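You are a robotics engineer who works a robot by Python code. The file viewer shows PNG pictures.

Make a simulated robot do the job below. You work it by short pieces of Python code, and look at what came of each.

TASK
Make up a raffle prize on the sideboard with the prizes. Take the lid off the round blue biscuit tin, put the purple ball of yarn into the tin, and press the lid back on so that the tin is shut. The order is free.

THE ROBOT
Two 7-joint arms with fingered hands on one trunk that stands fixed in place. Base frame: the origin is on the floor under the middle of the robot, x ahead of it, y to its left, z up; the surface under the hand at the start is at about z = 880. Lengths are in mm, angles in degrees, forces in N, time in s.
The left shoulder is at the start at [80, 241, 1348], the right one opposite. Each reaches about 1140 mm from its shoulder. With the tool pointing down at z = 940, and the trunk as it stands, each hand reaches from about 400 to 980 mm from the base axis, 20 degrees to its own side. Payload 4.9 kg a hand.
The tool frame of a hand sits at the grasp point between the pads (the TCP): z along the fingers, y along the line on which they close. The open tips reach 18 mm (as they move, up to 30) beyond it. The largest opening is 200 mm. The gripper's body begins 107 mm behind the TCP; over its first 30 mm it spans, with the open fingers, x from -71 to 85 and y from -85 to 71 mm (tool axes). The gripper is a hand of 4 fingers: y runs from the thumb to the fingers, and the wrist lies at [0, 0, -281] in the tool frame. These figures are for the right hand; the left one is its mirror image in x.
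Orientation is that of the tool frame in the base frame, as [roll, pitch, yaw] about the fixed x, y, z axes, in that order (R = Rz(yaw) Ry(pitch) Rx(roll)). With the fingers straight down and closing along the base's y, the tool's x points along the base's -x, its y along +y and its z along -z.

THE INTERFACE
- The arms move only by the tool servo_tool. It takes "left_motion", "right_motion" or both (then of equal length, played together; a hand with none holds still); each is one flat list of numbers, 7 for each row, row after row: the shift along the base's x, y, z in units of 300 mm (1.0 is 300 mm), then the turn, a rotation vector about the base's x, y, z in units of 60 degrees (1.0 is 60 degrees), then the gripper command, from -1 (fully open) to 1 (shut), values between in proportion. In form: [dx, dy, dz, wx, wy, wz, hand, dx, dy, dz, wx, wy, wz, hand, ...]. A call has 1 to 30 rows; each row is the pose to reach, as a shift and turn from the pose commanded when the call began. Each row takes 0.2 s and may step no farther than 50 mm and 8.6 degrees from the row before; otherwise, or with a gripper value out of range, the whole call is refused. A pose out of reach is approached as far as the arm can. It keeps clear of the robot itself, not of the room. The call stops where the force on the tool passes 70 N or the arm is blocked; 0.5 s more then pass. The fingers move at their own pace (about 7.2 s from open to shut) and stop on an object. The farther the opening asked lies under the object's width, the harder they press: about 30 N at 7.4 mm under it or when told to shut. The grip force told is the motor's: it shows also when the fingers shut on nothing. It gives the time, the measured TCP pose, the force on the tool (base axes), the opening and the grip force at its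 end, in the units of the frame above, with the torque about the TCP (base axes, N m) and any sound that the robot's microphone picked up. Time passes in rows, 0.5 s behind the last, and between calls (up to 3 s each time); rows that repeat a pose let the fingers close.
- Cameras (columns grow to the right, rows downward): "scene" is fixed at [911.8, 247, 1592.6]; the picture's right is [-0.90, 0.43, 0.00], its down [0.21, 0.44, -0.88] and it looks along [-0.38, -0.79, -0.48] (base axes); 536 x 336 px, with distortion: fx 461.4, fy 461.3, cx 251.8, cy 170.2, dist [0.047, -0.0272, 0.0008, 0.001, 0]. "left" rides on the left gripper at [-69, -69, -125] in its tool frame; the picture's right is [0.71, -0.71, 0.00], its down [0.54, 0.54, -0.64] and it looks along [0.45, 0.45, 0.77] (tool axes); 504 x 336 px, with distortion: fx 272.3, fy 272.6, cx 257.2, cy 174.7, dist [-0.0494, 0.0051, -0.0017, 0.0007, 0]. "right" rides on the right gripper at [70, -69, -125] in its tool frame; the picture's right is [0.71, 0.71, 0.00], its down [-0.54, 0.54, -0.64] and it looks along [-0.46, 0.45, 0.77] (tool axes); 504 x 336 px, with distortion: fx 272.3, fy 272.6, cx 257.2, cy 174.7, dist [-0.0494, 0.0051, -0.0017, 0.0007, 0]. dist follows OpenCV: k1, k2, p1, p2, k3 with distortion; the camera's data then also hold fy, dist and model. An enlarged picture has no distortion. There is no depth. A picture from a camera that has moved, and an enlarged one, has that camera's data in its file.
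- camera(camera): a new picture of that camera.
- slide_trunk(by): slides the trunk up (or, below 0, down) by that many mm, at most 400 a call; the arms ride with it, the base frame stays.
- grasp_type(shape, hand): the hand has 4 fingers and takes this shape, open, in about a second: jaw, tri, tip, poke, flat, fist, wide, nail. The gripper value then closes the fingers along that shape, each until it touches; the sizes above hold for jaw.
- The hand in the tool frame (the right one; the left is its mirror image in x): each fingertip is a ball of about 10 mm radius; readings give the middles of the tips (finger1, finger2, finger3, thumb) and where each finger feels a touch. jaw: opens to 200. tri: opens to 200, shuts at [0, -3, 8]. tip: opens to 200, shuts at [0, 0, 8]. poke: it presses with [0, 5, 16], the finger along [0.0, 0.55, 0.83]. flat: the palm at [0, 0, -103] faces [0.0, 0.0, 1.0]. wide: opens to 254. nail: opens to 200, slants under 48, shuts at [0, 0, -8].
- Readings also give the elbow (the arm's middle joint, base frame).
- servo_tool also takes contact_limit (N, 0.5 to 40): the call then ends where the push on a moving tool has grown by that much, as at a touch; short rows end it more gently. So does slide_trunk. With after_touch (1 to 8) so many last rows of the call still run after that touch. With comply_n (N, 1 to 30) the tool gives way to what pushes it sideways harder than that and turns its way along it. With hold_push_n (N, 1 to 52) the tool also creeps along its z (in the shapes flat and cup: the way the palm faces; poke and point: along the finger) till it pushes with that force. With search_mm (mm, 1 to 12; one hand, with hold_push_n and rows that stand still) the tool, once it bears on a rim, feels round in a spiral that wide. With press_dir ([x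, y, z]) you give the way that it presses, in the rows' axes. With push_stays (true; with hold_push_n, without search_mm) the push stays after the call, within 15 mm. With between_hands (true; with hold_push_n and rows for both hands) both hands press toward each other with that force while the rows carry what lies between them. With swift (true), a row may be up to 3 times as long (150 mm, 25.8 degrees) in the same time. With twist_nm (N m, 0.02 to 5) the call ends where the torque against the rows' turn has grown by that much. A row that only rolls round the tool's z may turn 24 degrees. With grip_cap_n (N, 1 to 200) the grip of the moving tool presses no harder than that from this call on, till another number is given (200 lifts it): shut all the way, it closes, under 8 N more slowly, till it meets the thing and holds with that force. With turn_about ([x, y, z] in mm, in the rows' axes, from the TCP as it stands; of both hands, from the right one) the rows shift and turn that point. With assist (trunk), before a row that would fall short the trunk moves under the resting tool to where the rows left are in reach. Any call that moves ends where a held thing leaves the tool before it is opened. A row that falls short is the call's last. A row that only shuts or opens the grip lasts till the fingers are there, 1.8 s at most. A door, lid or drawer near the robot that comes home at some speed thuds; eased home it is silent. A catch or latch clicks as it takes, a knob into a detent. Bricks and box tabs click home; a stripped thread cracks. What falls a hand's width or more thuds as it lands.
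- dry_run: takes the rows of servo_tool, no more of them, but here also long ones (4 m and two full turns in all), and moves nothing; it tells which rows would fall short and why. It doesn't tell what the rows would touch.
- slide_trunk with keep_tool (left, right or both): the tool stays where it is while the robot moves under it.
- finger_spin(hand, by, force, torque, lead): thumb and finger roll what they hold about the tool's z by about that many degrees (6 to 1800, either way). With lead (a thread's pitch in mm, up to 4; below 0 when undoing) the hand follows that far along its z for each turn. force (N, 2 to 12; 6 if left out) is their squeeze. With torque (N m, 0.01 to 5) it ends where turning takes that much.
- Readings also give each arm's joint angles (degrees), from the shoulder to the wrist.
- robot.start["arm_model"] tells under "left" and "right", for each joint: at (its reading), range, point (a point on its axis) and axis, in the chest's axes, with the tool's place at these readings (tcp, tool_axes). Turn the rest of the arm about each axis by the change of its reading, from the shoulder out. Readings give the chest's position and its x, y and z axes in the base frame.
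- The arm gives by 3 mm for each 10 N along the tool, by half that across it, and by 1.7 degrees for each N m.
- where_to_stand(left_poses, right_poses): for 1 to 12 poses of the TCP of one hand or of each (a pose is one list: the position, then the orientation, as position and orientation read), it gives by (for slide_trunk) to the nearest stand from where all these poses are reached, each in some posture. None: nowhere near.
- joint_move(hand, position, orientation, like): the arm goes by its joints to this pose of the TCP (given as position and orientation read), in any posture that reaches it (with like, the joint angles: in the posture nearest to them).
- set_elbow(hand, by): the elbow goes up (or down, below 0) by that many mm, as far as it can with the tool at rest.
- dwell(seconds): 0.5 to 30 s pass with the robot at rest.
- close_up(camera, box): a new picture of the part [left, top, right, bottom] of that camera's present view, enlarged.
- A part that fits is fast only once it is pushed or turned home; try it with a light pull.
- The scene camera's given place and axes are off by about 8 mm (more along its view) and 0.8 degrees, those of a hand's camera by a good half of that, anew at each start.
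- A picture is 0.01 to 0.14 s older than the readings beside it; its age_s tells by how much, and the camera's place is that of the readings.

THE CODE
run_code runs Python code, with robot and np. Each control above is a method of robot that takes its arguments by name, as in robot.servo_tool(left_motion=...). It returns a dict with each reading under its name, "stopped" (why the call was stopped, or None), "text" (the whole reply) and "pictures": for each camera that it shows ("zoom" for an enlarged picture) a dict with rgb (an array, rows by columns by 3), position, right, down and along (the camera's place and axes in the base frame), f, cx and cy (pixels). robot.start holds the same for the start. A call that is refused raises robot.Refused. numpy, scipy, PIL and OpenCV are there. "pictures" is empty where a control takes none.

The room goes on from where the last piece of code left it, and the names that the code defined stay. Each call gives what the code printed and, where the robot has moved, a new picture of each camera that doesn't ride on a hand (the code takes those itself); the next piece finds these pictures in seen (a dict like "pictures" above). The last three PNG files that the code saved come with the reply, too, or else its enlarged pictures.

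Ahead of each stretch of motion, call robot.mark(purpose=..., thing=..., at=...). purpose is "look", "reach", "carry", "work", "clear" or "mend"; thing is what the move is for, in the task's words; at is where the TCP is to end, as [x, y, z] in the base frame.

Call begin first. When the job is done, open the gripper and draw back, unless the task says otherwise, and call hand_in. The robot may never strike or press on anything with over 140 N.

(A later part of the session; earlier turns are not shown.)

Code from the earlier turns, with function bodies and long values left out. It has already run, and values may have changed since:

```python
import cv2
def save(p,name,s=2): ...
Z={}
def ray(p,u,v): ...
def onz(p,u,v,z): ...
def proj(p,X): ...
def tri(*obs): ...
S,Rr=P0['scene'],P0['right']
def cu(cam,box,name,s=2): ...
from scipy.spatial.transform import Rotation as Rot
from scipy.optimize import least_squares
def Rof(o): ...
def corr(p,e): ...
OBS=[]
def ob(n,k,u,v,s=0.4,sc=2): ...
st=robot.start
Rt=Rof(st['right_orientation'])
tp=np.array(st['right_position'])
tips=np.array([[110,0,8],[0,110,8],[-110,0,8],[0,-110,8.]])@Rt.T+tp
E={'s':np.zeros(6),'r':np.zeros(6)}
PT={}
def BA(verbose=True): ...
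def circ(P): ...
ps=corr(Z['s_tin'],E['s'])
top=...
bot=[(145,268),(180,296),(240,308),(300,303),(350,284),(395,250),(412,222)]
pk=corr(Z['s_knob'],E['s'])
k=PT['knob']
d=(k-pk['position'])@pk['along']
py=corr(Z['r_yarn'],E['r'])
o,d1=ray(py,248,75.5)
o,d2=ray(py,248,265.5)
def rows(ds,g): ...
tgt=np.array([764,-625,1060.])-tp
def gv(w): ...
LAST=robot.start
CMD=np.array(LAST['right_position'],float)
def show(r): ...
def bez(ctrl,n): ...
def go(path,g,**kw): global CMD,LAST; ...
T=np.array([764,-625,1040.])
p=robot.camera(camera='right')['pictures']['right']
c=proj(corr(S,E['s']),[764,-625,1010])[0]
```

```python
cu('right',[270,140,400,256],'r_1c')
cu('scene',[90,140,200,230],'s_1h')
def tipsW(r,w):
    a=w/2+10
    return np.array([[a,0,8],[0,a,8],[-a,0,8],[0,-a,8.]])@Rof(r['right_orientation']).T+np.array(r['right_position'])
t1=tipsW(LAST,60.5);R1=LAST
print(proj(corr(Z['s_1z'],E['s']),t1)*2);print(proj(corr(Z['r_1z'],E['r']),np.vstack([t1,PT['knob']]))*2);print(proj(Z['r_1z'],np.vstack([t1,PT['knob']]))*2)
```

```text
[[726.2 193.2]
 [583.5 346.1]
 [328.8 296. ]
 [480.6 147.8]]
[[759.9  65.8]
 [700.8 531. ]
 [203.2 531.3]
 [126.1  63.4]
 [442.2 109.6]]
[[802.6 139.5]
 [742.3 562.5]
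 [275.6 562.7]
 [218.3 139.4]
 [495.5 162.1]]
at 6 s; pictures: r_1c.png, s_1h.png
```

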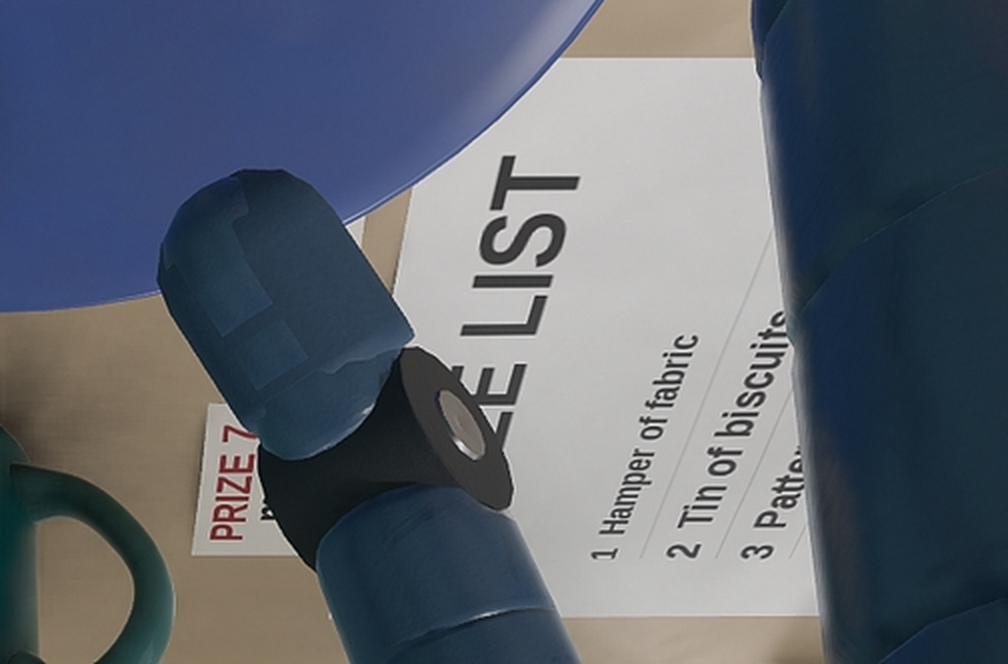

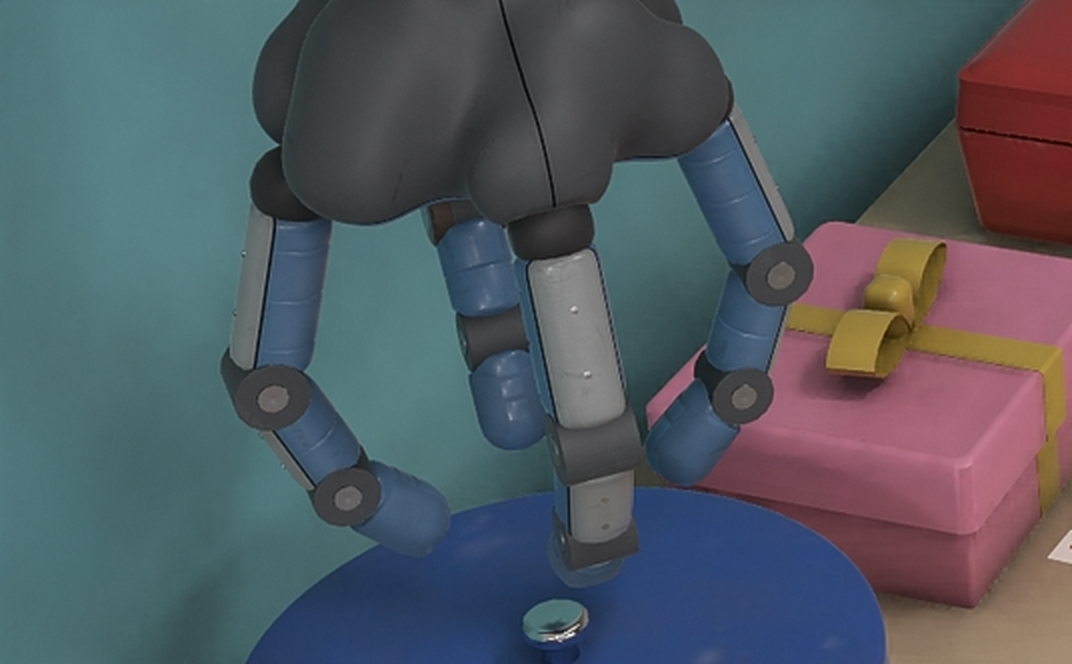

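```python
for t,a in zip(t1,[(742,190),(598,342),(343,293),(492,139)]): ob(t,'s_1z',*a,0.5)
for t,a in zip(t1,[(745,70),(692,532),(200,533),(120,75)]): ob(t,'r_1z',*a,2)
ob('knob','r_1z',421,122,0.7)
for n,a,b,c in [('T1',(598,371),(392,256),(501,155)),('T2',(683,422),(475,267),(579,177))]:
    ob(n,'s_card',*a);ob(n,'r_card',*b);ob(n,'r_1c',*c)
ob('c7a','r_1c',208,404);ob('c7d','r_1c',192,555);ob('c7d','r_card',242,592)
ob('pap4','r_1c',329,618);ob('pap4','r_card',423,654)
BA()
ps=corr(Z['s_tin'],E['s']);pr=corr(Z['r_1'],E['r'])
top_r=[(241,0),(215,70),(213,130),(275,290),(330,340),(440,385),(490,390),(545,384),(640,345),(700,285),(750,110),(742,50),(720,0)]
for z in (960,963,966,969): print(z,circ([onz(ps,u,v,z) for u,v in top]),circ([onz(pr,u/2-.25,v/2-.25,z) for u,v in top_r]))
print(circ([onz(ps,u,v,881) for u,v in bot]))
```

```text
{'s': array([-5.13,  0.9 , -9.76, -0.14, -0.2 ,  0.95]), 'r': array([ 5.59,  3.97, 10.08, -0.03,  0.52,  0.06])} [5.48 5.5  2.88 0.28 0.27 0.14 0.68 0.7  1.25 0.17 0.13 0.23]
T1 [ 778.1 -449.5  880.8] [0.8 1.2 1.3]
T2 [ 768.6 -431.3  881. ] [0.8 1.2 1.4]
c2b [ 778.5 -493.7  881.2] [1.  1.5 1.5]
c2c [ 823.4 -445.4  881.5] [1.  1.5 1.6]
c2d [ 847.5 -468.   881.4] [1.  1.5 1.6]
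c4a [ 517.5 -771.3  880.1] [1.2 1.5 1.6]
c4b [ 496.4 -745.9  879.9] [1.1 1.5 1.6]
c4c [ 546.6 -703.6  880.6] [1.1 1.5 1.4]
c4d [ 568.5 -728.2  880.8] [1.2 1.4 1.5]
c7a [ 882.3 -434.2  881.5] [0.8 1.2 1.4]
c7d [ 928.1 -388.9  882.5] [2.4 2.8 2.8]
knob [ 766.6 -625.6  983.7] [0.7 0.7 1.1]
l1 [ 723.5 -404.4  881.6] [1.1 1.6 1.7]
pa [ 295.5 -791.9  892.2] [1.  1.7 2. ]
pap [ 772.4 -482.8  881.3] [1.  1.5 1.5]
pap4 [ 919.7 -334.5  882.2] [2.2 3.  2.7]
pb [ 252.3 -748.1  892.4] [1.  1.8 1.9]
pc [ 322.7 -677.5  893.7] [1.  1.7 1.6]
pd [ 366.3 -721.2  893.1] [1.  1.6 1.6]
stamp [ 238.5 -665.5  957.1] [1.  1.5 1.5]
[-0.  -0.   0.  -0.  -0.  -0.   0.  -0.  -0.3 -0.1  0.2 -0.1 -0.4 -0.2
  0.3 -0.1  0.5  0.1 -0.2  0.   0.6  0.1 -0.3  0.  -0.9 -0.1  0.5 -0.1
 -0.2 -0.1  0.1 -0.   1.4  0.  -0.5  0.   0.1  0.  -0.1  0.  -0.1 -0.
  0.1 -0.  -0.1 -0.1  0.1 -0.1  0.   0.  -0.1  0.   0.   0.  -0.   0.
  0.   0.  -0.1 -0.  -0.2 -0.   0.6  0.5 -0.1 -0.  -0.4  0.4  0.2  0.3
  0.  -0.  -0.3  0.4  0.2  0.2 -0.7 -0.2 -0.1 -0.2  0.1 -0.3  0.3  0.8
  0.4  0.1  0.2  0.1 -0.   0.1  0.1 -0.4 -0.1 -0.2  0.2  0.  -0.3 -0.6
  0.   0.3  0.2  0.1 -0.2  0.5 -0.1 -0.1 -0.   0.   0.   0.  -0.  -0.
  0.   0.1 -0.  -0.2]
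960 (array([ 764.9, -635.1]), np.float64(100.4), 0.53) (array([ 768.8, -624.2]), np.float64(102.5), 0.48)
963 (array([ 765.6, -630.9]), np.float64(99.9), 0.52) (array([ 767.7, -625.1]), np.float64(100.9), 0.47)
966 (array([ 766.3, -626.8]), np.float64(99.5), 0.52) (array([ 766.7, -626. ]), np.float64(99.4), 0.46)
969 (array([ 767.1, -622.6]), np.float64(99.0), 0.52) (array([ 765.6, -626.8]), np.float64(97.9), 0.46)
(array([ 765.5, -628.3]), np.float64(99.1), 0.34)
at 6 s; pictures: none, as the robot has not moved
```

```python
robot.mark(purpose='reach',thing='lid of the round blue biscuit tin',at=[766.6,-625.8,985])
G=np.array([767.8,-626.6,984.2])
path=bez([CMD,[G[0],G[1],1020],G],10)
r=go(path,[gv(w) for w in np.linspace(56,36,10)],contact_limit=4)
cu('right',[167,90,347,210],'r_2z')
cu('scene',[103,190,193,250],'s_2z');
```

```text
stopped stopped in row 10 (right hand): the force on the tool changed by as much as was asked; the commanded pose now lies on the row's line, as far along as the tool got
t: 9.5
right_position: [765.0, -625.1, 988.0]
right_orientation: [180.0, -0.1, -180.0]
right_ft_force: [-0.6, -0.6, 2.0]
right_wrist_torque: [0.0, -0.02, -0.02]
right_width: 35.8
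right_grasp_force: 0.1
right_shape: jaw
right_fingertips: [[28.5, 0.1, 8.1], [-0.3, 27.8, 8.1], [-27.3, -0.5, 8.3], [-0.1, -27.1, 7.9]]
right_touch: [-, -, [-26.2, 0.3, 18.5], [-1.2, -29.2, 18.4]]
right_joint angles: [0.3, 85.6, 93.3, 60.8, 92.4, 84.9, 28.7]
right_elbow: [526.3, -284.3, 1310.2]
right joints allow a turn about the tool's z of: [140.0, -200.0]
chest position: [7.0, -1.9, 1347.7]
stopped in row 10 (right hand): the force on the tool changed by as much as was asked; the commanded pose now lies on the row's line, as far along as the tool got
CMD [ 765.  -625.1  988. ]
at 10 s; pictures: scene, r_2z.png, s_2z.png
```

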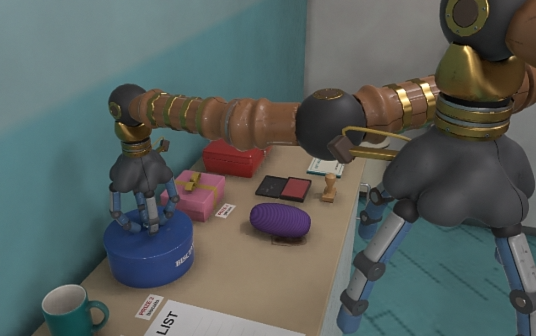

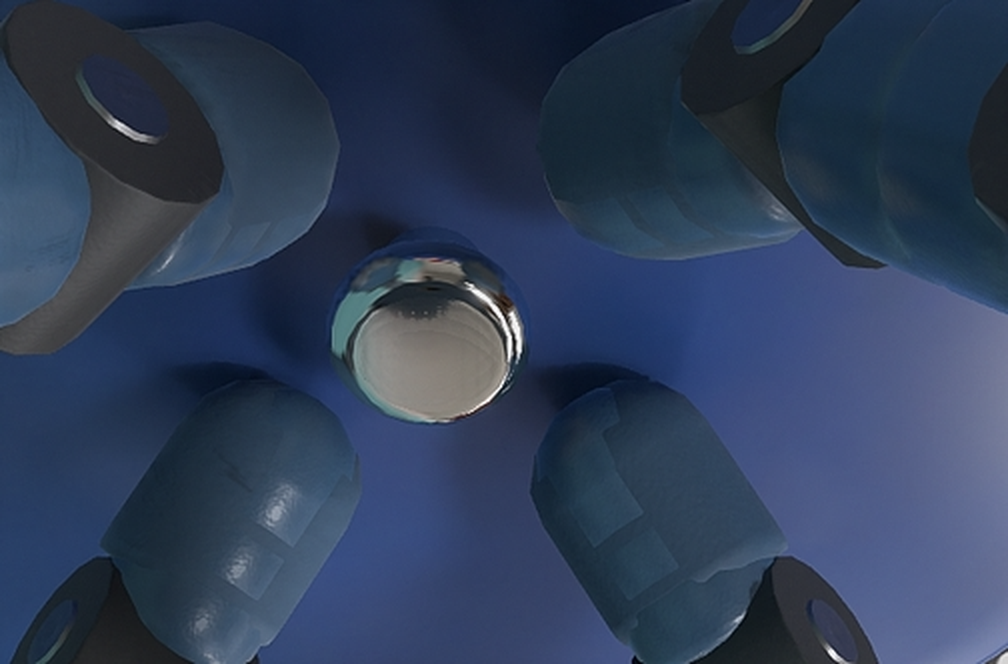

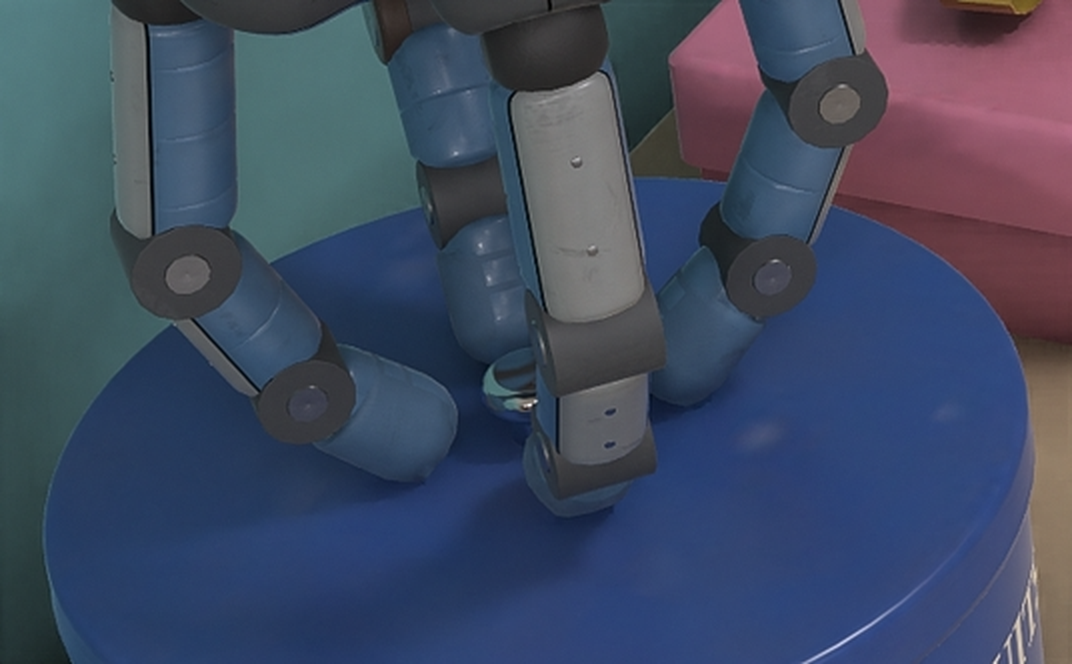

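```python
R2=LAST
p2=corr(Z['r_2z'],E['r'])
for z in (983.5,985,987): print(z,onz(p2,430/2,358/2,z))
print(tri((p2,215,179),(corr(Z['r_1z'],E['r']),210.3,60.8)))
print(proj(p2,tipsW(R2,36))*2)
print(proj(corr(Z['s_2z'],E['s']),tipsW(R2,36))*2)
```

```text
983.5 [ 767.3 -625.3  983.5]
985 [ 766.5 -626.   985. ]
987 [ 765.4 -627.   987. ]
(array([ 766. , -626.2,  985.6]), [0.1, 0.1])
[[650.9 155.1]
 [627.4 471.4]
 [275.2 472. ]
 [235.4 155.1]]
[[673.9 353.6]
 [577.9 463.2]
 [406.5 427.6]
 [506.7 320.3]]
at 10 s; pictures: none, as the robot has not moved
```

```python
G=CMD+[1,-1,0.8]
r=go([G]*7,1,grip_cap_n=30);RG=r
p=robot.camera(camera='right')['pictures']['right'];Z['r_g']=p
cu('scene',[90,195,210,295],'s_g')
robot.mark(purpose='work',thing='lid of the round blue biscuit tin',at=(G+[0,0,8]).round().tolist())
r=go([G+[0,0,z] for z in (1,2.5,4.5,6.5,8)],1)
p=robot.camera(camera='right')['pictures']['right'];Z['r_3']=p;save(p,'r_3.png')
cu('scene',[90,195,210,295],'s_3');
```

```text
stopped None
t: 11.1
right_position: [766.4, -626.8, 988.4]
right_orientation: [180.0, -0.1, -180.0]
right_ft_force: [0.9, -0.2, 1.0]
right_mean force: [0.15, -0.4, 2.01]
right_wrist_torque: [-0.08, 0.01, 0.02]
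right_width: 17.1
right_grasp_force: 30.3
right_shape: jaw
right_fingertips: [[17.1, -0.5, 7.1], [0.2, 16.7, 6.5], [-16.7, -0.6, 7.1], [-0.4, -16.7, 6.5]]
right_touch: [[11.0, -0.4, 7.7], [-0.2, 11.0, 7.8], [-11.4, -0.5, 7.3], [0.0, -10.8, 8.6]]
right_joint angles: [0.4, 85.6, 93.3, 60.5, 92.4, 84.9, 28.9]
right_elbow: [525.7, -287.2, 1310.5]
right joints allow a turn about the tool's z of: [140.0, -200.0]
chest position: [7.5, -2.4, 1347.6]
CMD [ 766.  -626.1  988.8]
stopped None
t: 12.4
right_position: [768.6, -626.9, 996.5]
right_orientation: [180.0, -0.1, -180.0]
right_ft_force: [-0.7, -0.5, -1.5]
right_wrist_torque: [-0.01, -0.01, 0.02]
right_width: 17.1
right_grasp_force: 30.1
right_shape: jaw
right_fingertips: [[17.1, -0.5, 7.1], [0.2, 16.7, 6.5], [-16.7, -0.6, 7.1], [-0.4, -16.7, 6.5]]
right_touch: [[11.2, -0.6, 7.5], [-0.4, 11.4, 8.6], [-11.7, 0.3, 6.4], [-0.1, -10.4, 8.6]]
right_joint angles: [0.4, 86.2, 93.0, 60.5, 92.1, 85.4, 28.9]
right_elbow: [523.8, -287.5, 1315.6]
right joints allow a turn about the tool's z of: [140.0, -200.0]
chest position: [7.5, -2.4, 1347.6]
heard: pop
CMD [ 766.  -626.1  996.8]
at 12 s; pictures: scene, s_g.png, r_3.png, s_3.png
```

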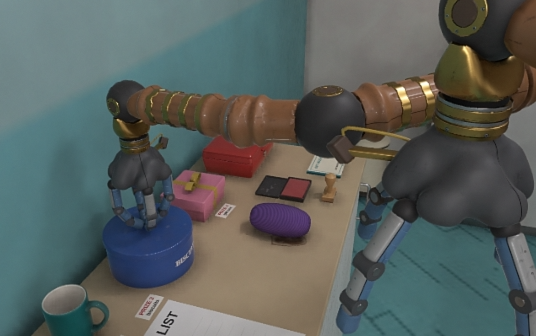

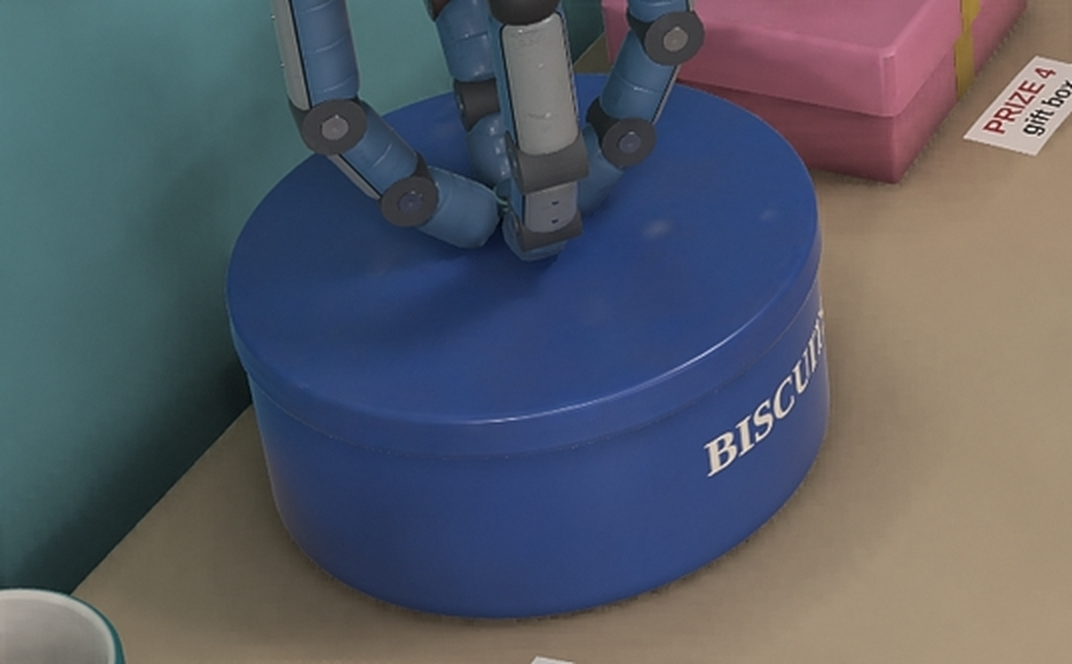

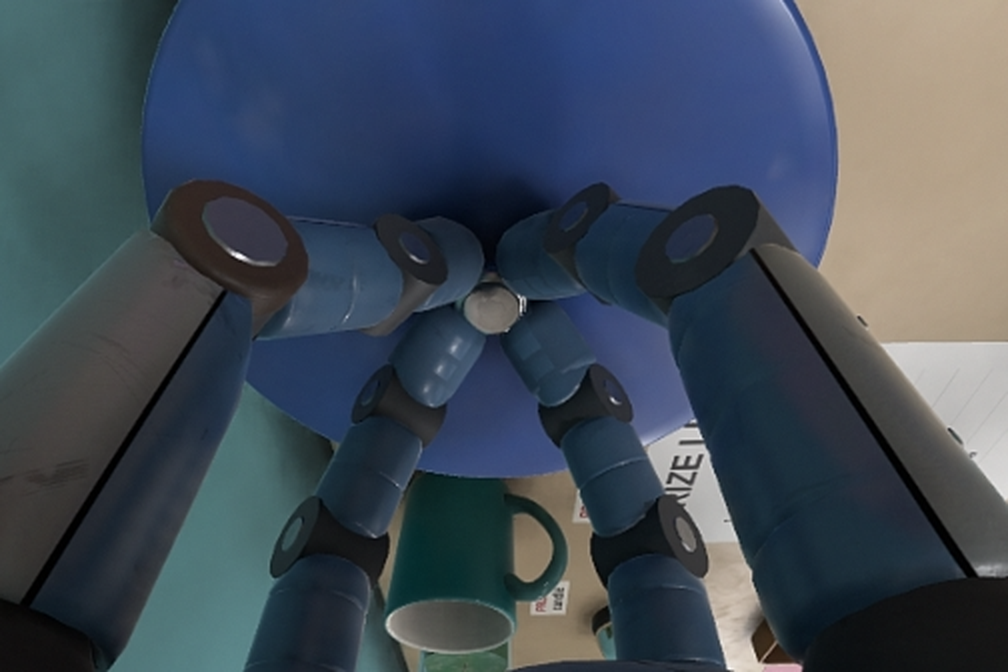

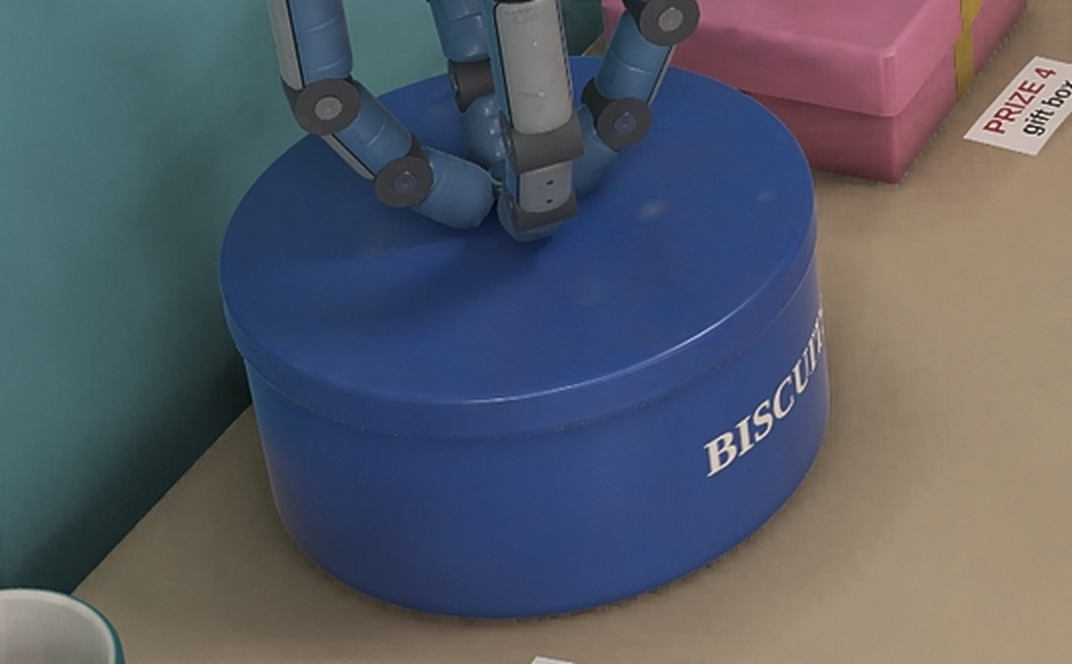

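```python
L=np.array([580,-452,928.])
def poly(pts,n,rad=30):
    pts=np.array(pts,float);out=[pts[0]]
    for i in range(1,len(pts)-1):
        a,b,c=pts[i-1:i+2];la=np.linalg.norm(b-a);lc=np.linalg.norm(c-b)
        rr=rad[i-1] if hasattr(rad,'__len__') else rad
        p0=b+(a-b)/la*min(rr,la*.5);p2=b+(c-b)/lc*min(rr*1.5,lc*.5)
        for t in np.linspace(0,1,30): out.append((1-t)**2*p0+2*t*(1-t)*b+t*t*p2)
    out.append(pts[-1]);B=np.array(out)
    Ls=np.r_[0,np.cumsum(np.linalg.norm(np.diff(B,axis=0),axis=1))]
    s=np.arange(1,n+1)/n;s=(0.5-0.5*np.cos(np.pi*s))*Ls[-1]
    return np.stack([np.interp(s,Ls,B[:,k]) for k in range(3)],1)
path=poly([CMD,[765,-626,1040],[L[0],L[1],1030],L],22,rad=[22,40])
print(np.linalg.norm(np.diff(path,axis=0),axis=1).max())
robot.mark(purpose='carry',thing='lid of the round blue biscuit tin',at=[580,-452,918])
r=go(path,1)
if r['stopped'] is None:
    r=go([L-[0,0,z] for z in np.arange(2.5,18,2.5)],1,contact_limit=3)
cu('scene',[90,180,330,330],'s_4');
```

```text
26.545340728636628
stopped None
t: 18.2
right_position: [581.4, -451.4, 928.9]
right_orientation: [180.0, -0.1, -180.0]
right_ft_force: [0.7, -0.4, -0.3]
right_wrist_torque: [0.02, 0.01, 0.01]
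right_width: 17.1
right_grasp_force: 30.3
right_shape: jaw
right_fingertips: [[17.1, -0.5, 7.1], [0.2, 16.7, 6.5], [-16.7, -0.6, 7.1], [-0.4, -16.7, 6.5]]
right_touch: [[9.7, 0.0, 7.0], [-0.3, 10.7, 7.8], [-10.8, -0.3, 8.5], [-0.3, -10.8, 8.8]]
right_joint angles: [-22.3, 103.2, 119.7, 111.0, 87.5, 57.9, 5.5]
right_elbow: [501.2, -111.4, 1428.7]
right joints allow a turn about the tool's z of: [70.0, -190.0]
chest position: [7.4, -0.8, 1348.0]
CMD [ 580. -452.  928.]
stopped stopped in row 7 (right hand): the force on the tool changed by as much as was asked; the commanded pose now lies on the row's line, as far along as the tool got
t: 20.0
right_position: [581.8, -451.1, 917.1]
right_orientation: [-179.9, -0.1, -180.0]
right_ft_force: [-0.9, 0.1, 0.2]
right_wrist_torque: [-0.01, 0.03, 0.02]
right_width: 17.3
right_grasp_force: 30.3
right_shape: jaw
right_fingertips: [[17.1, -0.5, 7.1], [0.2, 16.7, 6.5], [-16.7, -0.6, 7.1], [-0.4, -16.7, 6.5]]
right_touch: [[10.2, -0.3, 6.9], [0.2, 11.3, 8.2], [-11.3, 0.1, 7.5], [-0.7, -10.5, 8.3]]
right_joint angles: [-22.0, 102.3, 120.5, 110.6, 88.6, 57.4, 5.1]
right_elbow: [503.9, -108.2, 1422.6]
right joints allow a turn about the tool's z of: [160.0, -180.0]
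chest position: [7.4, -0.7, 1347.9]
stopped in row 7 (right hand): the force on the tool changed by as much as was asked; the commanded pose now lies on the row's line, as far along as the tool got
CMD [ 581.8 -451.1  917.1]
at 20 s; pictures: scene, s_4.png
```

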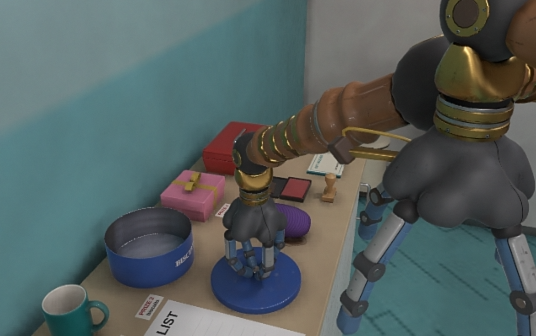

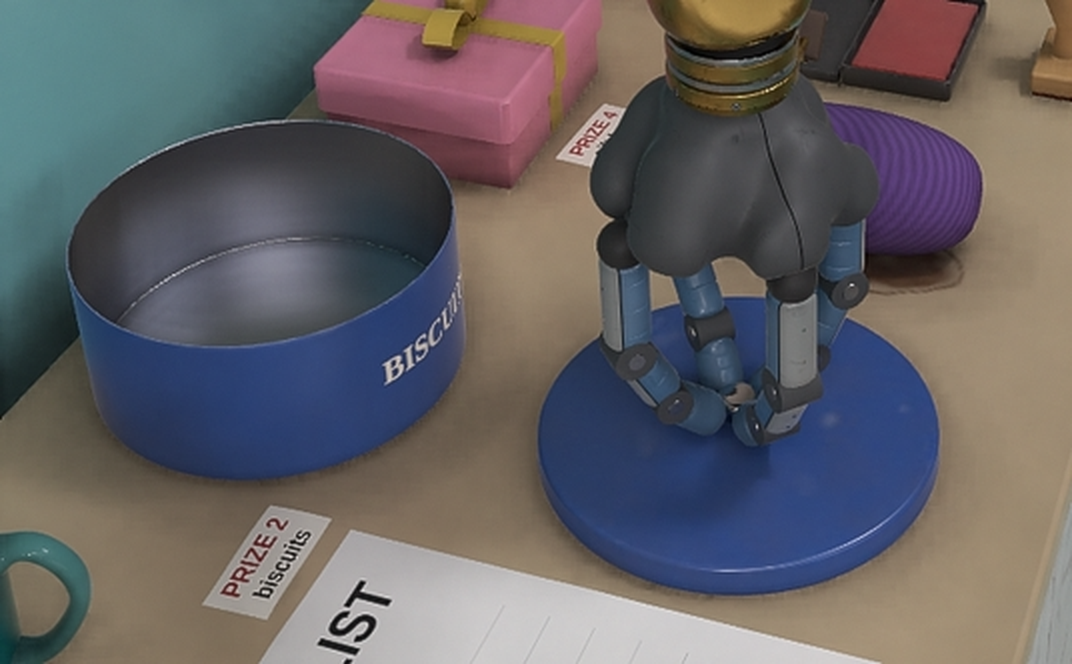

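```python
RL=LAST;LIDP=np.array(LAST['right_position'])
def ony(p,u,v,y):
    o,d=ray(p,u,v);return o+d*(y-o[1])/d[1]
for key,rr,pts in [('s_1h',R1,[(272,398),(347,497)]),('s_2z',R2,[(186,272),(307,402)]),('s_hand',st,[(249,229),(196,394)])]:
    c=np.array(rr['right_position'])
    print(key,rr['right_width'],[ony(corr(Z[key],E['s']),u/2,v/2,c[1]+11)-c for u,v in pts])
def ymask(p):
    h=cv2.cvtColor(cv2.GaussianBlur(p['rgb'],(3,3),0),cv2.COLOR_RGB2HSV)
    m=((h[...,0]>122)&(h[...,0]<172)&(h[...,1]>60)).astype(np.uint8)
    m=cv2.morphologyEx(m,cv2.MORPH_OPEN,np.ones((5,5)))
    c=max(cv2.findContours(m,cv2.RETR_EXTERNAL,cv2.CHAIN_APPROX_NONE)[0],key=cv2.contourArea)
    return c[:,0].astype(float)
ang=np.linspace(0,2*np.pi,48,endpoint=False);D=np.c_[np.cos(ang),np.sin(ang)]
def ysurf(x):
    cx,cy,cz,yaw,a,b,c,e=x
    t=np.sin(np.linspace(-np.pi/2,np.pi/2,61))[:,None];ph=np.linspace(0,2*np.pi,48)[None]
    rr=np.sqrt(np.clip(1-abs(t)**e,0,1))
    P=np.stack([a*t+0*ph,b*rr*np.cos(ph),c*rr*np.sin(ph)],-1).reshape(-1,3)
    return P@Rof([0,0,yaw]).T+[cx,cy,cz]
V=[(corr(Z['s_yarn'],E['s']),ymask(Z['s_yarn'])),(corr(Z['r_yarn'],E['r']),ymask(Z['r_yarn']))]
def ry(x):
    P=ysurf(x);return np.concatenate([(proj(p,P)@D.T).max(0)-(c@D.T).max(0) for p,c in V])
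s=least_squares(ry,[444,-587,917,-45,77,40,37,4]);YF=s.x;print(YF,np.std(s.fun))
cu('scene',[90,195,210,295],'s_open');
```

```text
s_1h 61.2 [array([74.4, 11. , 49.8]), array([59.3, 11. , 11.7])]
s_2z 35.8 [array([65.7, 11. , 48.9]), array([47.7, 11. , 12. ])]
s_hand 200.0 [array([92.6, 11. , 58.1]), array([106.4,  11. ,  19. ])]
[ 444.9 -586.9  915.1  -45.    79.    39.8   39.1    3.6] 1.2018907310649976
at 20 s; pictures: s_open.png
```

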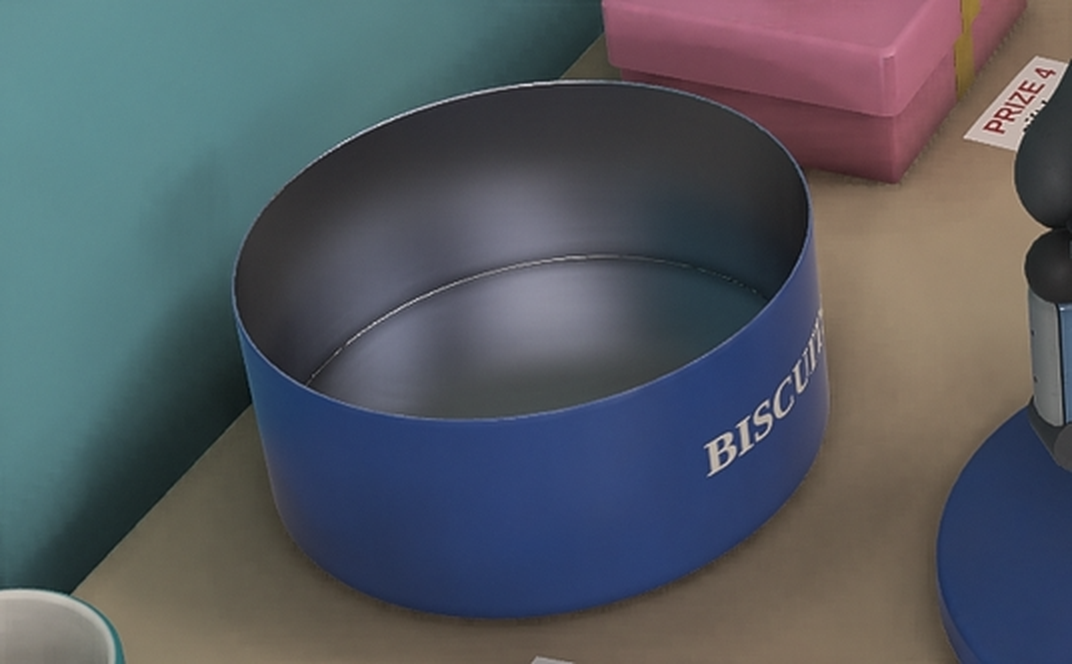

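```python
robot.mark(purpose='clear',thing='lid of the round blue biscuit tin',at=[582,-451,918])
r=go([CMD]*2,gv(36))
Y=np.array([444.9,-586.9,938.])
robot.mark(purpose='reach',thing='purple ball of yarn',at=Y.round().tolist())
if r['right_width']>28:
    path=poly([CMD,[CMD[0],CMD[1],1020],[Y[0],Y[1],1020],Y],26,rad=[40,30])
    r=go(path,gv(140))
p=robot.camera(camera='right')['pictures']['right'];Z['r_5']=p;save(p,'r_5.png')
cu('scene',[190,185,350,325],'s_5');
```

```text
stopped None
t: 21.4
right_position: [580.9, -451.2, 917.6]
right_orientation: [180.0, -0.1, -180.0]
right_ft_force: [0.3, 0.4, 1.6]
right_mean force: [0.11, 0.23, 0.88]
right_wrist_torque: [-0.01, 0.0, 0.0]
right_width: 37.0
right_grasp_force: 0.0
right_shape: jaw
right_fingertips: [[28.5, 0.6, 7.7], [0.1, 27.3, 8.0], [-28.3, 0.5, 8.8], [0.2, -27.7, 7.6]]
right_touch: [-, [-2.3, 25.8, 19.1], [-25.7, 2.8, 19.4], [-0.6, -30.0, 19.6]]
right_joint angles: [-22.0, 102.3, 120.4, 110.6, 88.5, 57.5, 5.2]
right_elbow: [504.5, -113.2, 1424.1]
right joints allow a turn about the tool's z of: [160.0, -180.0]
chest position: [7.1, -0.6, 1348.0]
CMD [ 581.8 -451.1  917.1]
stopped None
t: 26.9
right_position: [446.5, -588.6, 937.1]
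right_orientation: [180.0, -0.1, -180.0]
right_ft_force: [0.7, -0.8, 0.1]
right_wrist_torque: [0.01, 0.0, -0.01]
right_width: 138.6
right_grasp_force: 0.1
right_shape: jaw
right_fingertips: [[79.1, -0.3, 8.6], [0.1, 80.1, 7.5], [-78.9, -0.4, 8.0], [0.0, -79.4, 8.3]]
right_joint angles: [-6.1, 101.0, 116.0, 117.9, 92.3, 62.1, -19.9]
right_elbow: [524.4, -232.1, 1417.7]
right joints allow a turn about the tool's z of: [190.0, -150.0]
chest position: [6.6, -2.3, 1347.6]
CMD [ 444.9 -586.9  938. ]
at 27 s; pictures: scene, r_5.png, s_5.png
```

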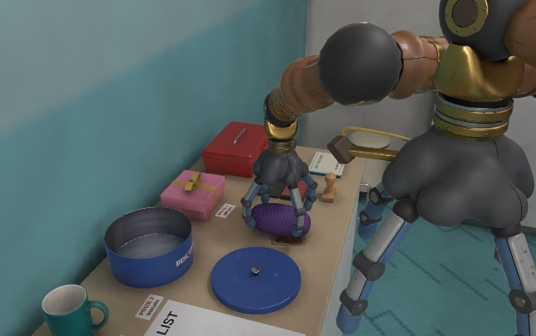

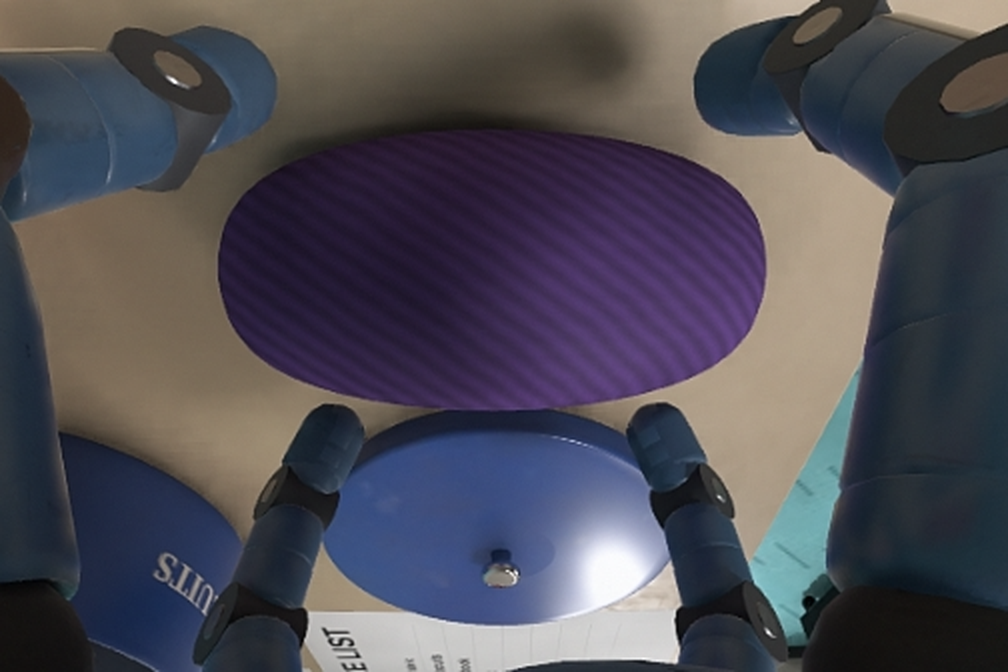

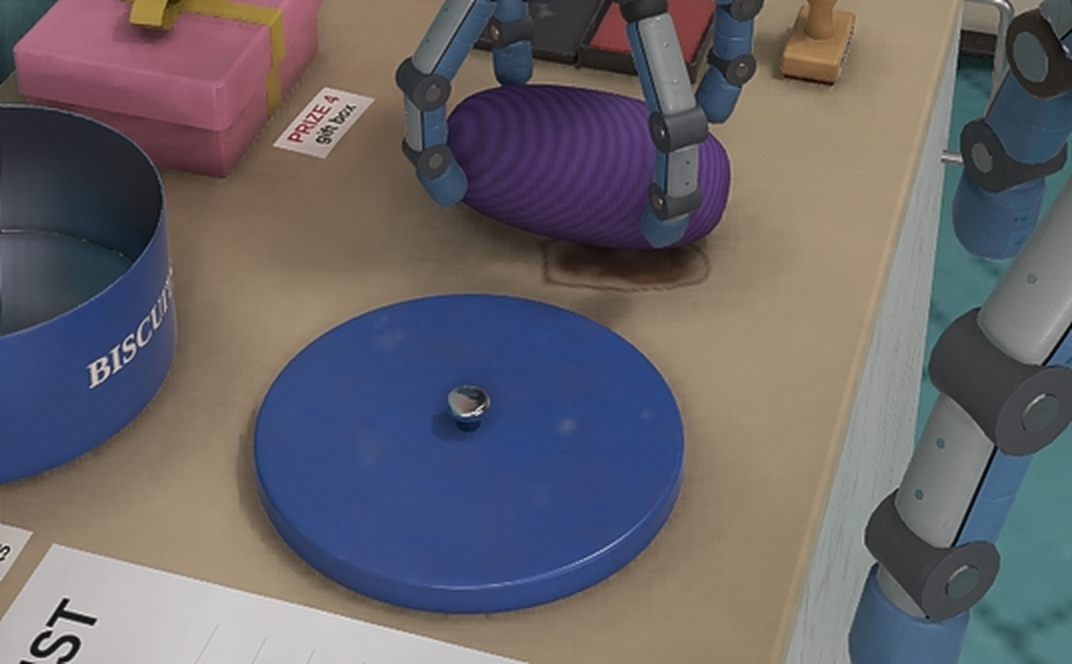

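```python
V.append((corr(Z['r_5'],E['r']),ymask(Z['r_5'])))
s=least_squares(ry,YF,loss='soft_l1');YF=s.x;print(YF,np.std(s.fun))
robot.mark(purpose='reach',thing='purple ball of yarn',at=Y.round().tolist())
r=go([CMD]*4,1,grip_cap_n=12)
p=robot.camera(camera='right')['pictures']['right'];Z['r_6']=p;save(p,'r_6.png')
cu('scene',[220,165,340,255],'s_6');
```

```text
[ 444.8 -587.2  915.1  -45.2   79.3   40.2   38.2    3.7] 1.4774119033473017
stopped None
t: 31.6
right_position: [446.4, -588.6, 937.3]
right_orientation: [180.0, -0.1, -180.0]
right_ft_force: [-0.3, 0.9, 0.2]
right_mean force: [-0.05, 0.01, 0.36]
right_wrist_torque: [-0.02, -0.02, 0.0]
right_width: 61.5
right_grasp_force: 12.5
right_shape: jaw
right_fingertips: [[34.0, -0.5, 5.4], [-1.6, 33.4, 6.1], [-35.6, 0.8, 4.6], [-0.1, -36.3, 5.8]]
right_joint angles: [-6.1, 101.0, 116.0, 117.9, 92.2, 62.1, -19.9]
right_elbow: [524.4, -232.1, 1417.7]
right joints allow a turn about the tool's z of: [190.0, -150.0]
chest position: [6.6, -2.2, 1347.6]
CMD [ 444.9 -586.9  938. ]
at 32 s; pictures: scene, r_6.png, s_6.png
```

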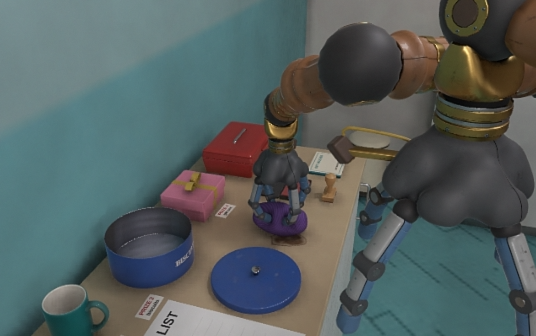

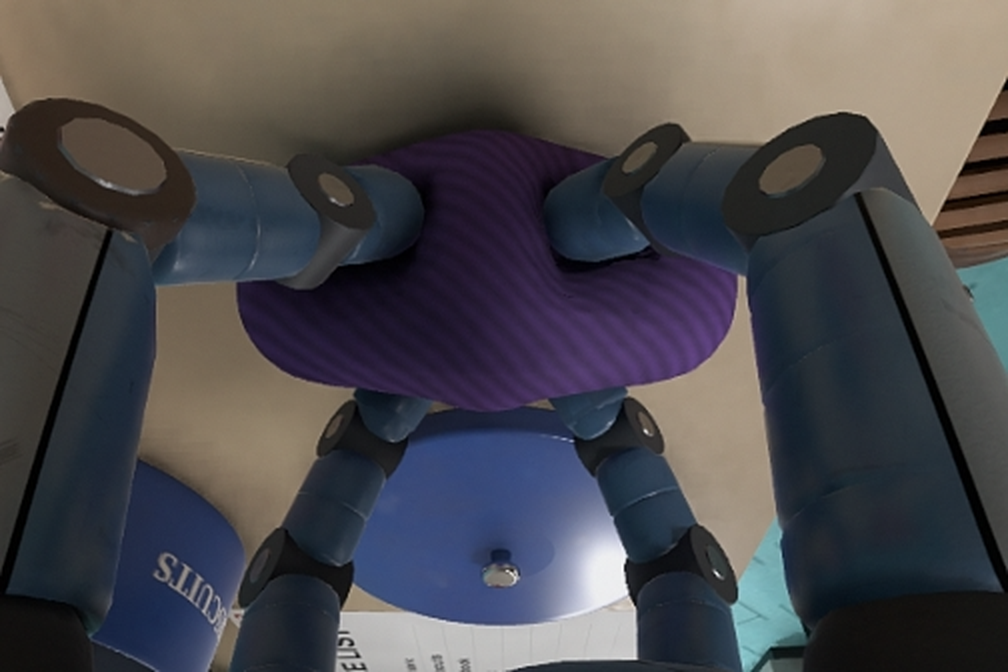

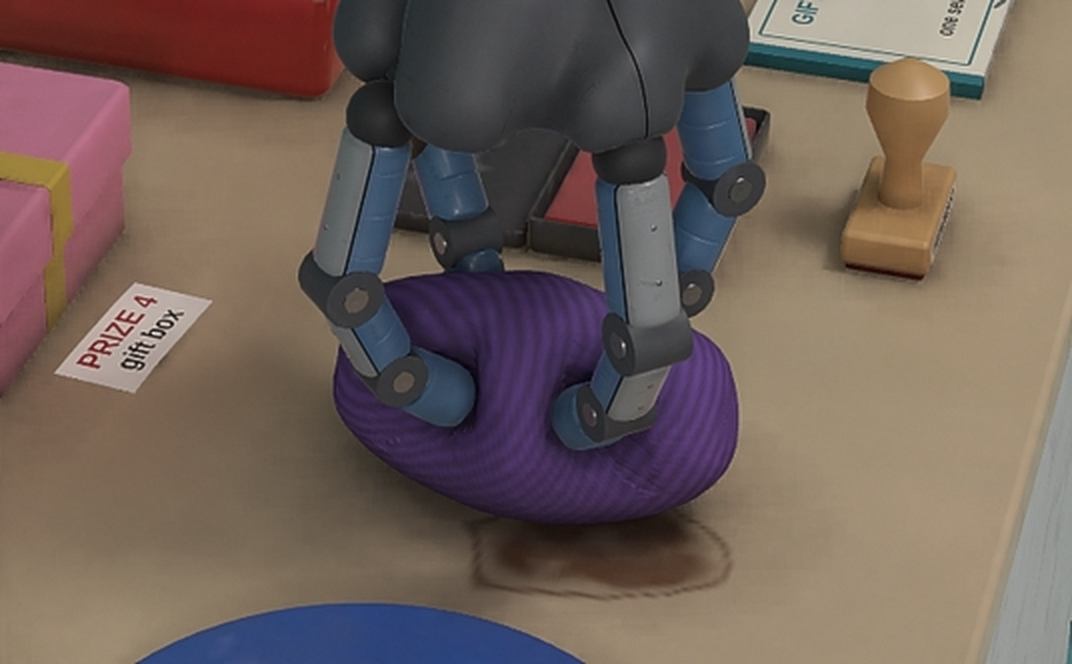

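```python
TC=np.array([766.3,-626.3])
robot.mark(purpose='carry',thing='purple ball of yarn',at=[766,-626,941])
path=poly([CMD,[CMD[0]+5,CMD[1],1070],[TC[0],TC[1],1075],[TC[0],TC[1],1035]],24,rad=[55,30])
r=go(path,1)
p=robot.camera(camera='right')['pictures']['right'];Z['r_7']=p;save(p,'r_7.png')
cu('scene',[70,150,230,295],'s_7');
```

```text
stopped None
t: 37.4
right_position: [766.4, -627.7, 1033.1]
right_orientation: [180.0, -0.1, -180.0]
right_ft_force: [-0.1, 0.1, -0.7]
right_wrist_torque: [0.0, -0.02, 0.02]
right_width: 48.7
right_grasp_force: 11.7
right_shape: jaw
right_fingertips: [[29.0, -2.4, 5.5], [-1.2, 28.1, 6.8], [-30.6, 1.9, 5.5], [-0.1, -31.2, 5.7]]
right_joint angles: [1.7, 97.1, 107.2, 61.2, 75.5, 78.5, 29.6]
right_elbow: [525.2, -291.3, 1392.1]
right joints allow a turn about the tool's z of: [140.0, -210.0]
chest position: [7.9, -0.8, 1348.2]
CMD [ 766.3 -626.3 1035. ]
at 37 s; pictures: scene, r_7.png, s_7.png
```

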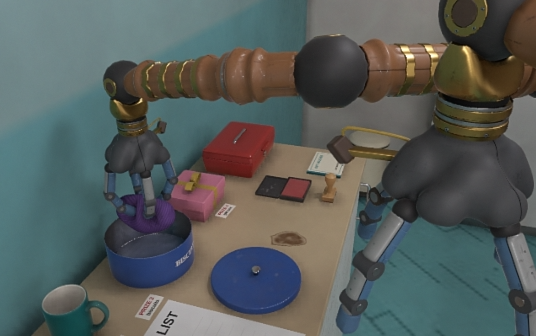

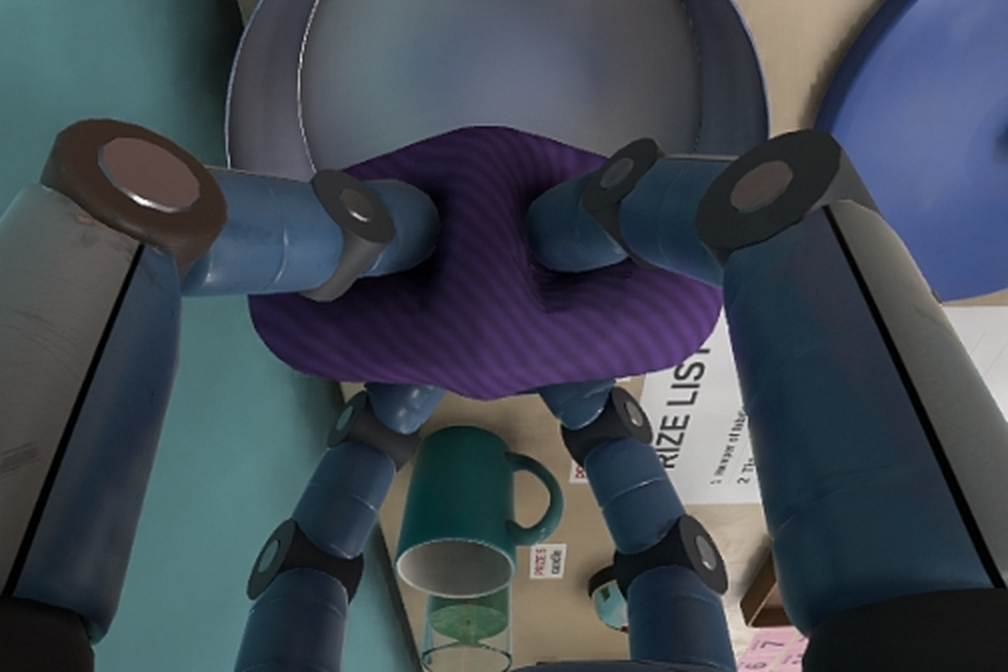

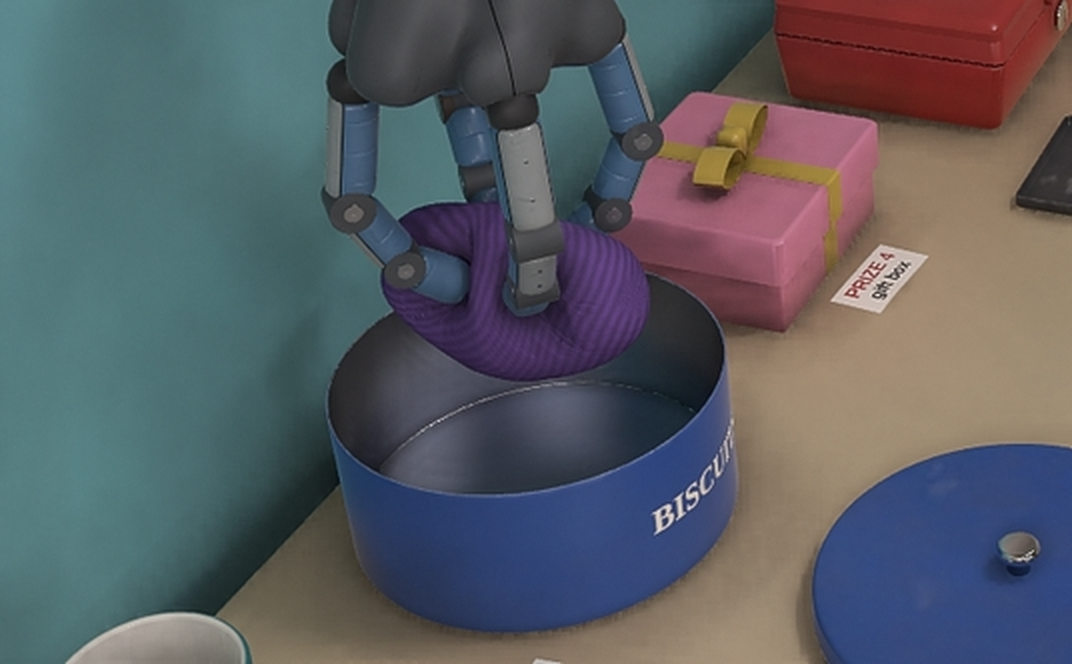

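```python
robot.mark(purpose='carry',thing='purple ball of yarn',at=[766,-626,941])
B=np.array([766.5,-625.3,942.5])
r=go(bez([CMD,B],11),1)
if r['stopped'] is None and abs(r['right_ft_force'][2])<8:
    robot.mark(purpose='clear',thing='purple ball of yarn',at=[766,-626,941])
    r=go([B]*2,gv(112))
p=robot.camera(camera='right')['pictures']['right'];Z['r_8']=p;save(p,'r_8.png')
cu('scene',[90,195,210,295],'s_8');
```

```text
stopped None
t: 39.9
right_position: [765.8, -626.6, 944.4]
right_orientation: [180.0, -0.1, -180.0]
right_ft_force: [-0.8, 0.2, 1.6]
right_wrist_torque: [0.03, 0.02, 0.04]
right_width: 48.7
right_grasp_force: 12.3
right_shape: jaw
right_fingertips: [[29.0, -2.4, 5.5], [-1.2, 28.1, 6.8], [-29.2, 0.8, 6.1], [-0.1, -31.2, 5.7]]
right_joint angles: [2.9, 90.7, 110.1, 58.9, 78.9, 73.2, 30.0]
right_elbow: [525.9, -300.8, 1339.1]
right joints allow a turn about the tool's z of: [140.0, -210.0]
chest position: [7.5, -0.5, 1348.3]
CMD [ 766.5 -625.3  942.5]
stopped None
t: 41.1
right_position: [767.0, -626.1, 943.0]
right_orientation: [179.9, -0.1, -180.0]
right_ft_force: [0.2, -0.6, 1.0]
right_mean force: [0.36, -0.32, 1.12]
right_wrist_torque: [0.05, -0.03, 0.02]
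right_width: 111.4
right_grasp_force: 0.1
right_shape: jaw
right_fingertips: [[63.9, -0.2, 7.8], [0.2, 66.2, 8.9], [-64.9, 0.5, 8.0], [0.6, -66.1, 8.1]]
right_touch: [[93.0, -1.4, -22.8], [-0.1, 93.6, -23.6], [-93.6, 0.6, -23.5], -]
right_joint angles: [2.9, 90.6, 110.1, 58.7, 78.9, 73.2, 30.1]
right_elbow: [524.0, -300.6, 1341.1]
right joints allow a turn about the tool's z of: [140.0, -210.0]
chest position: [7.8, -0.8, 1348.2]
CMD [ 766.5 -625.3  942.5]
at 41 s; pictures: scene, r_8.png, s_8.png
```

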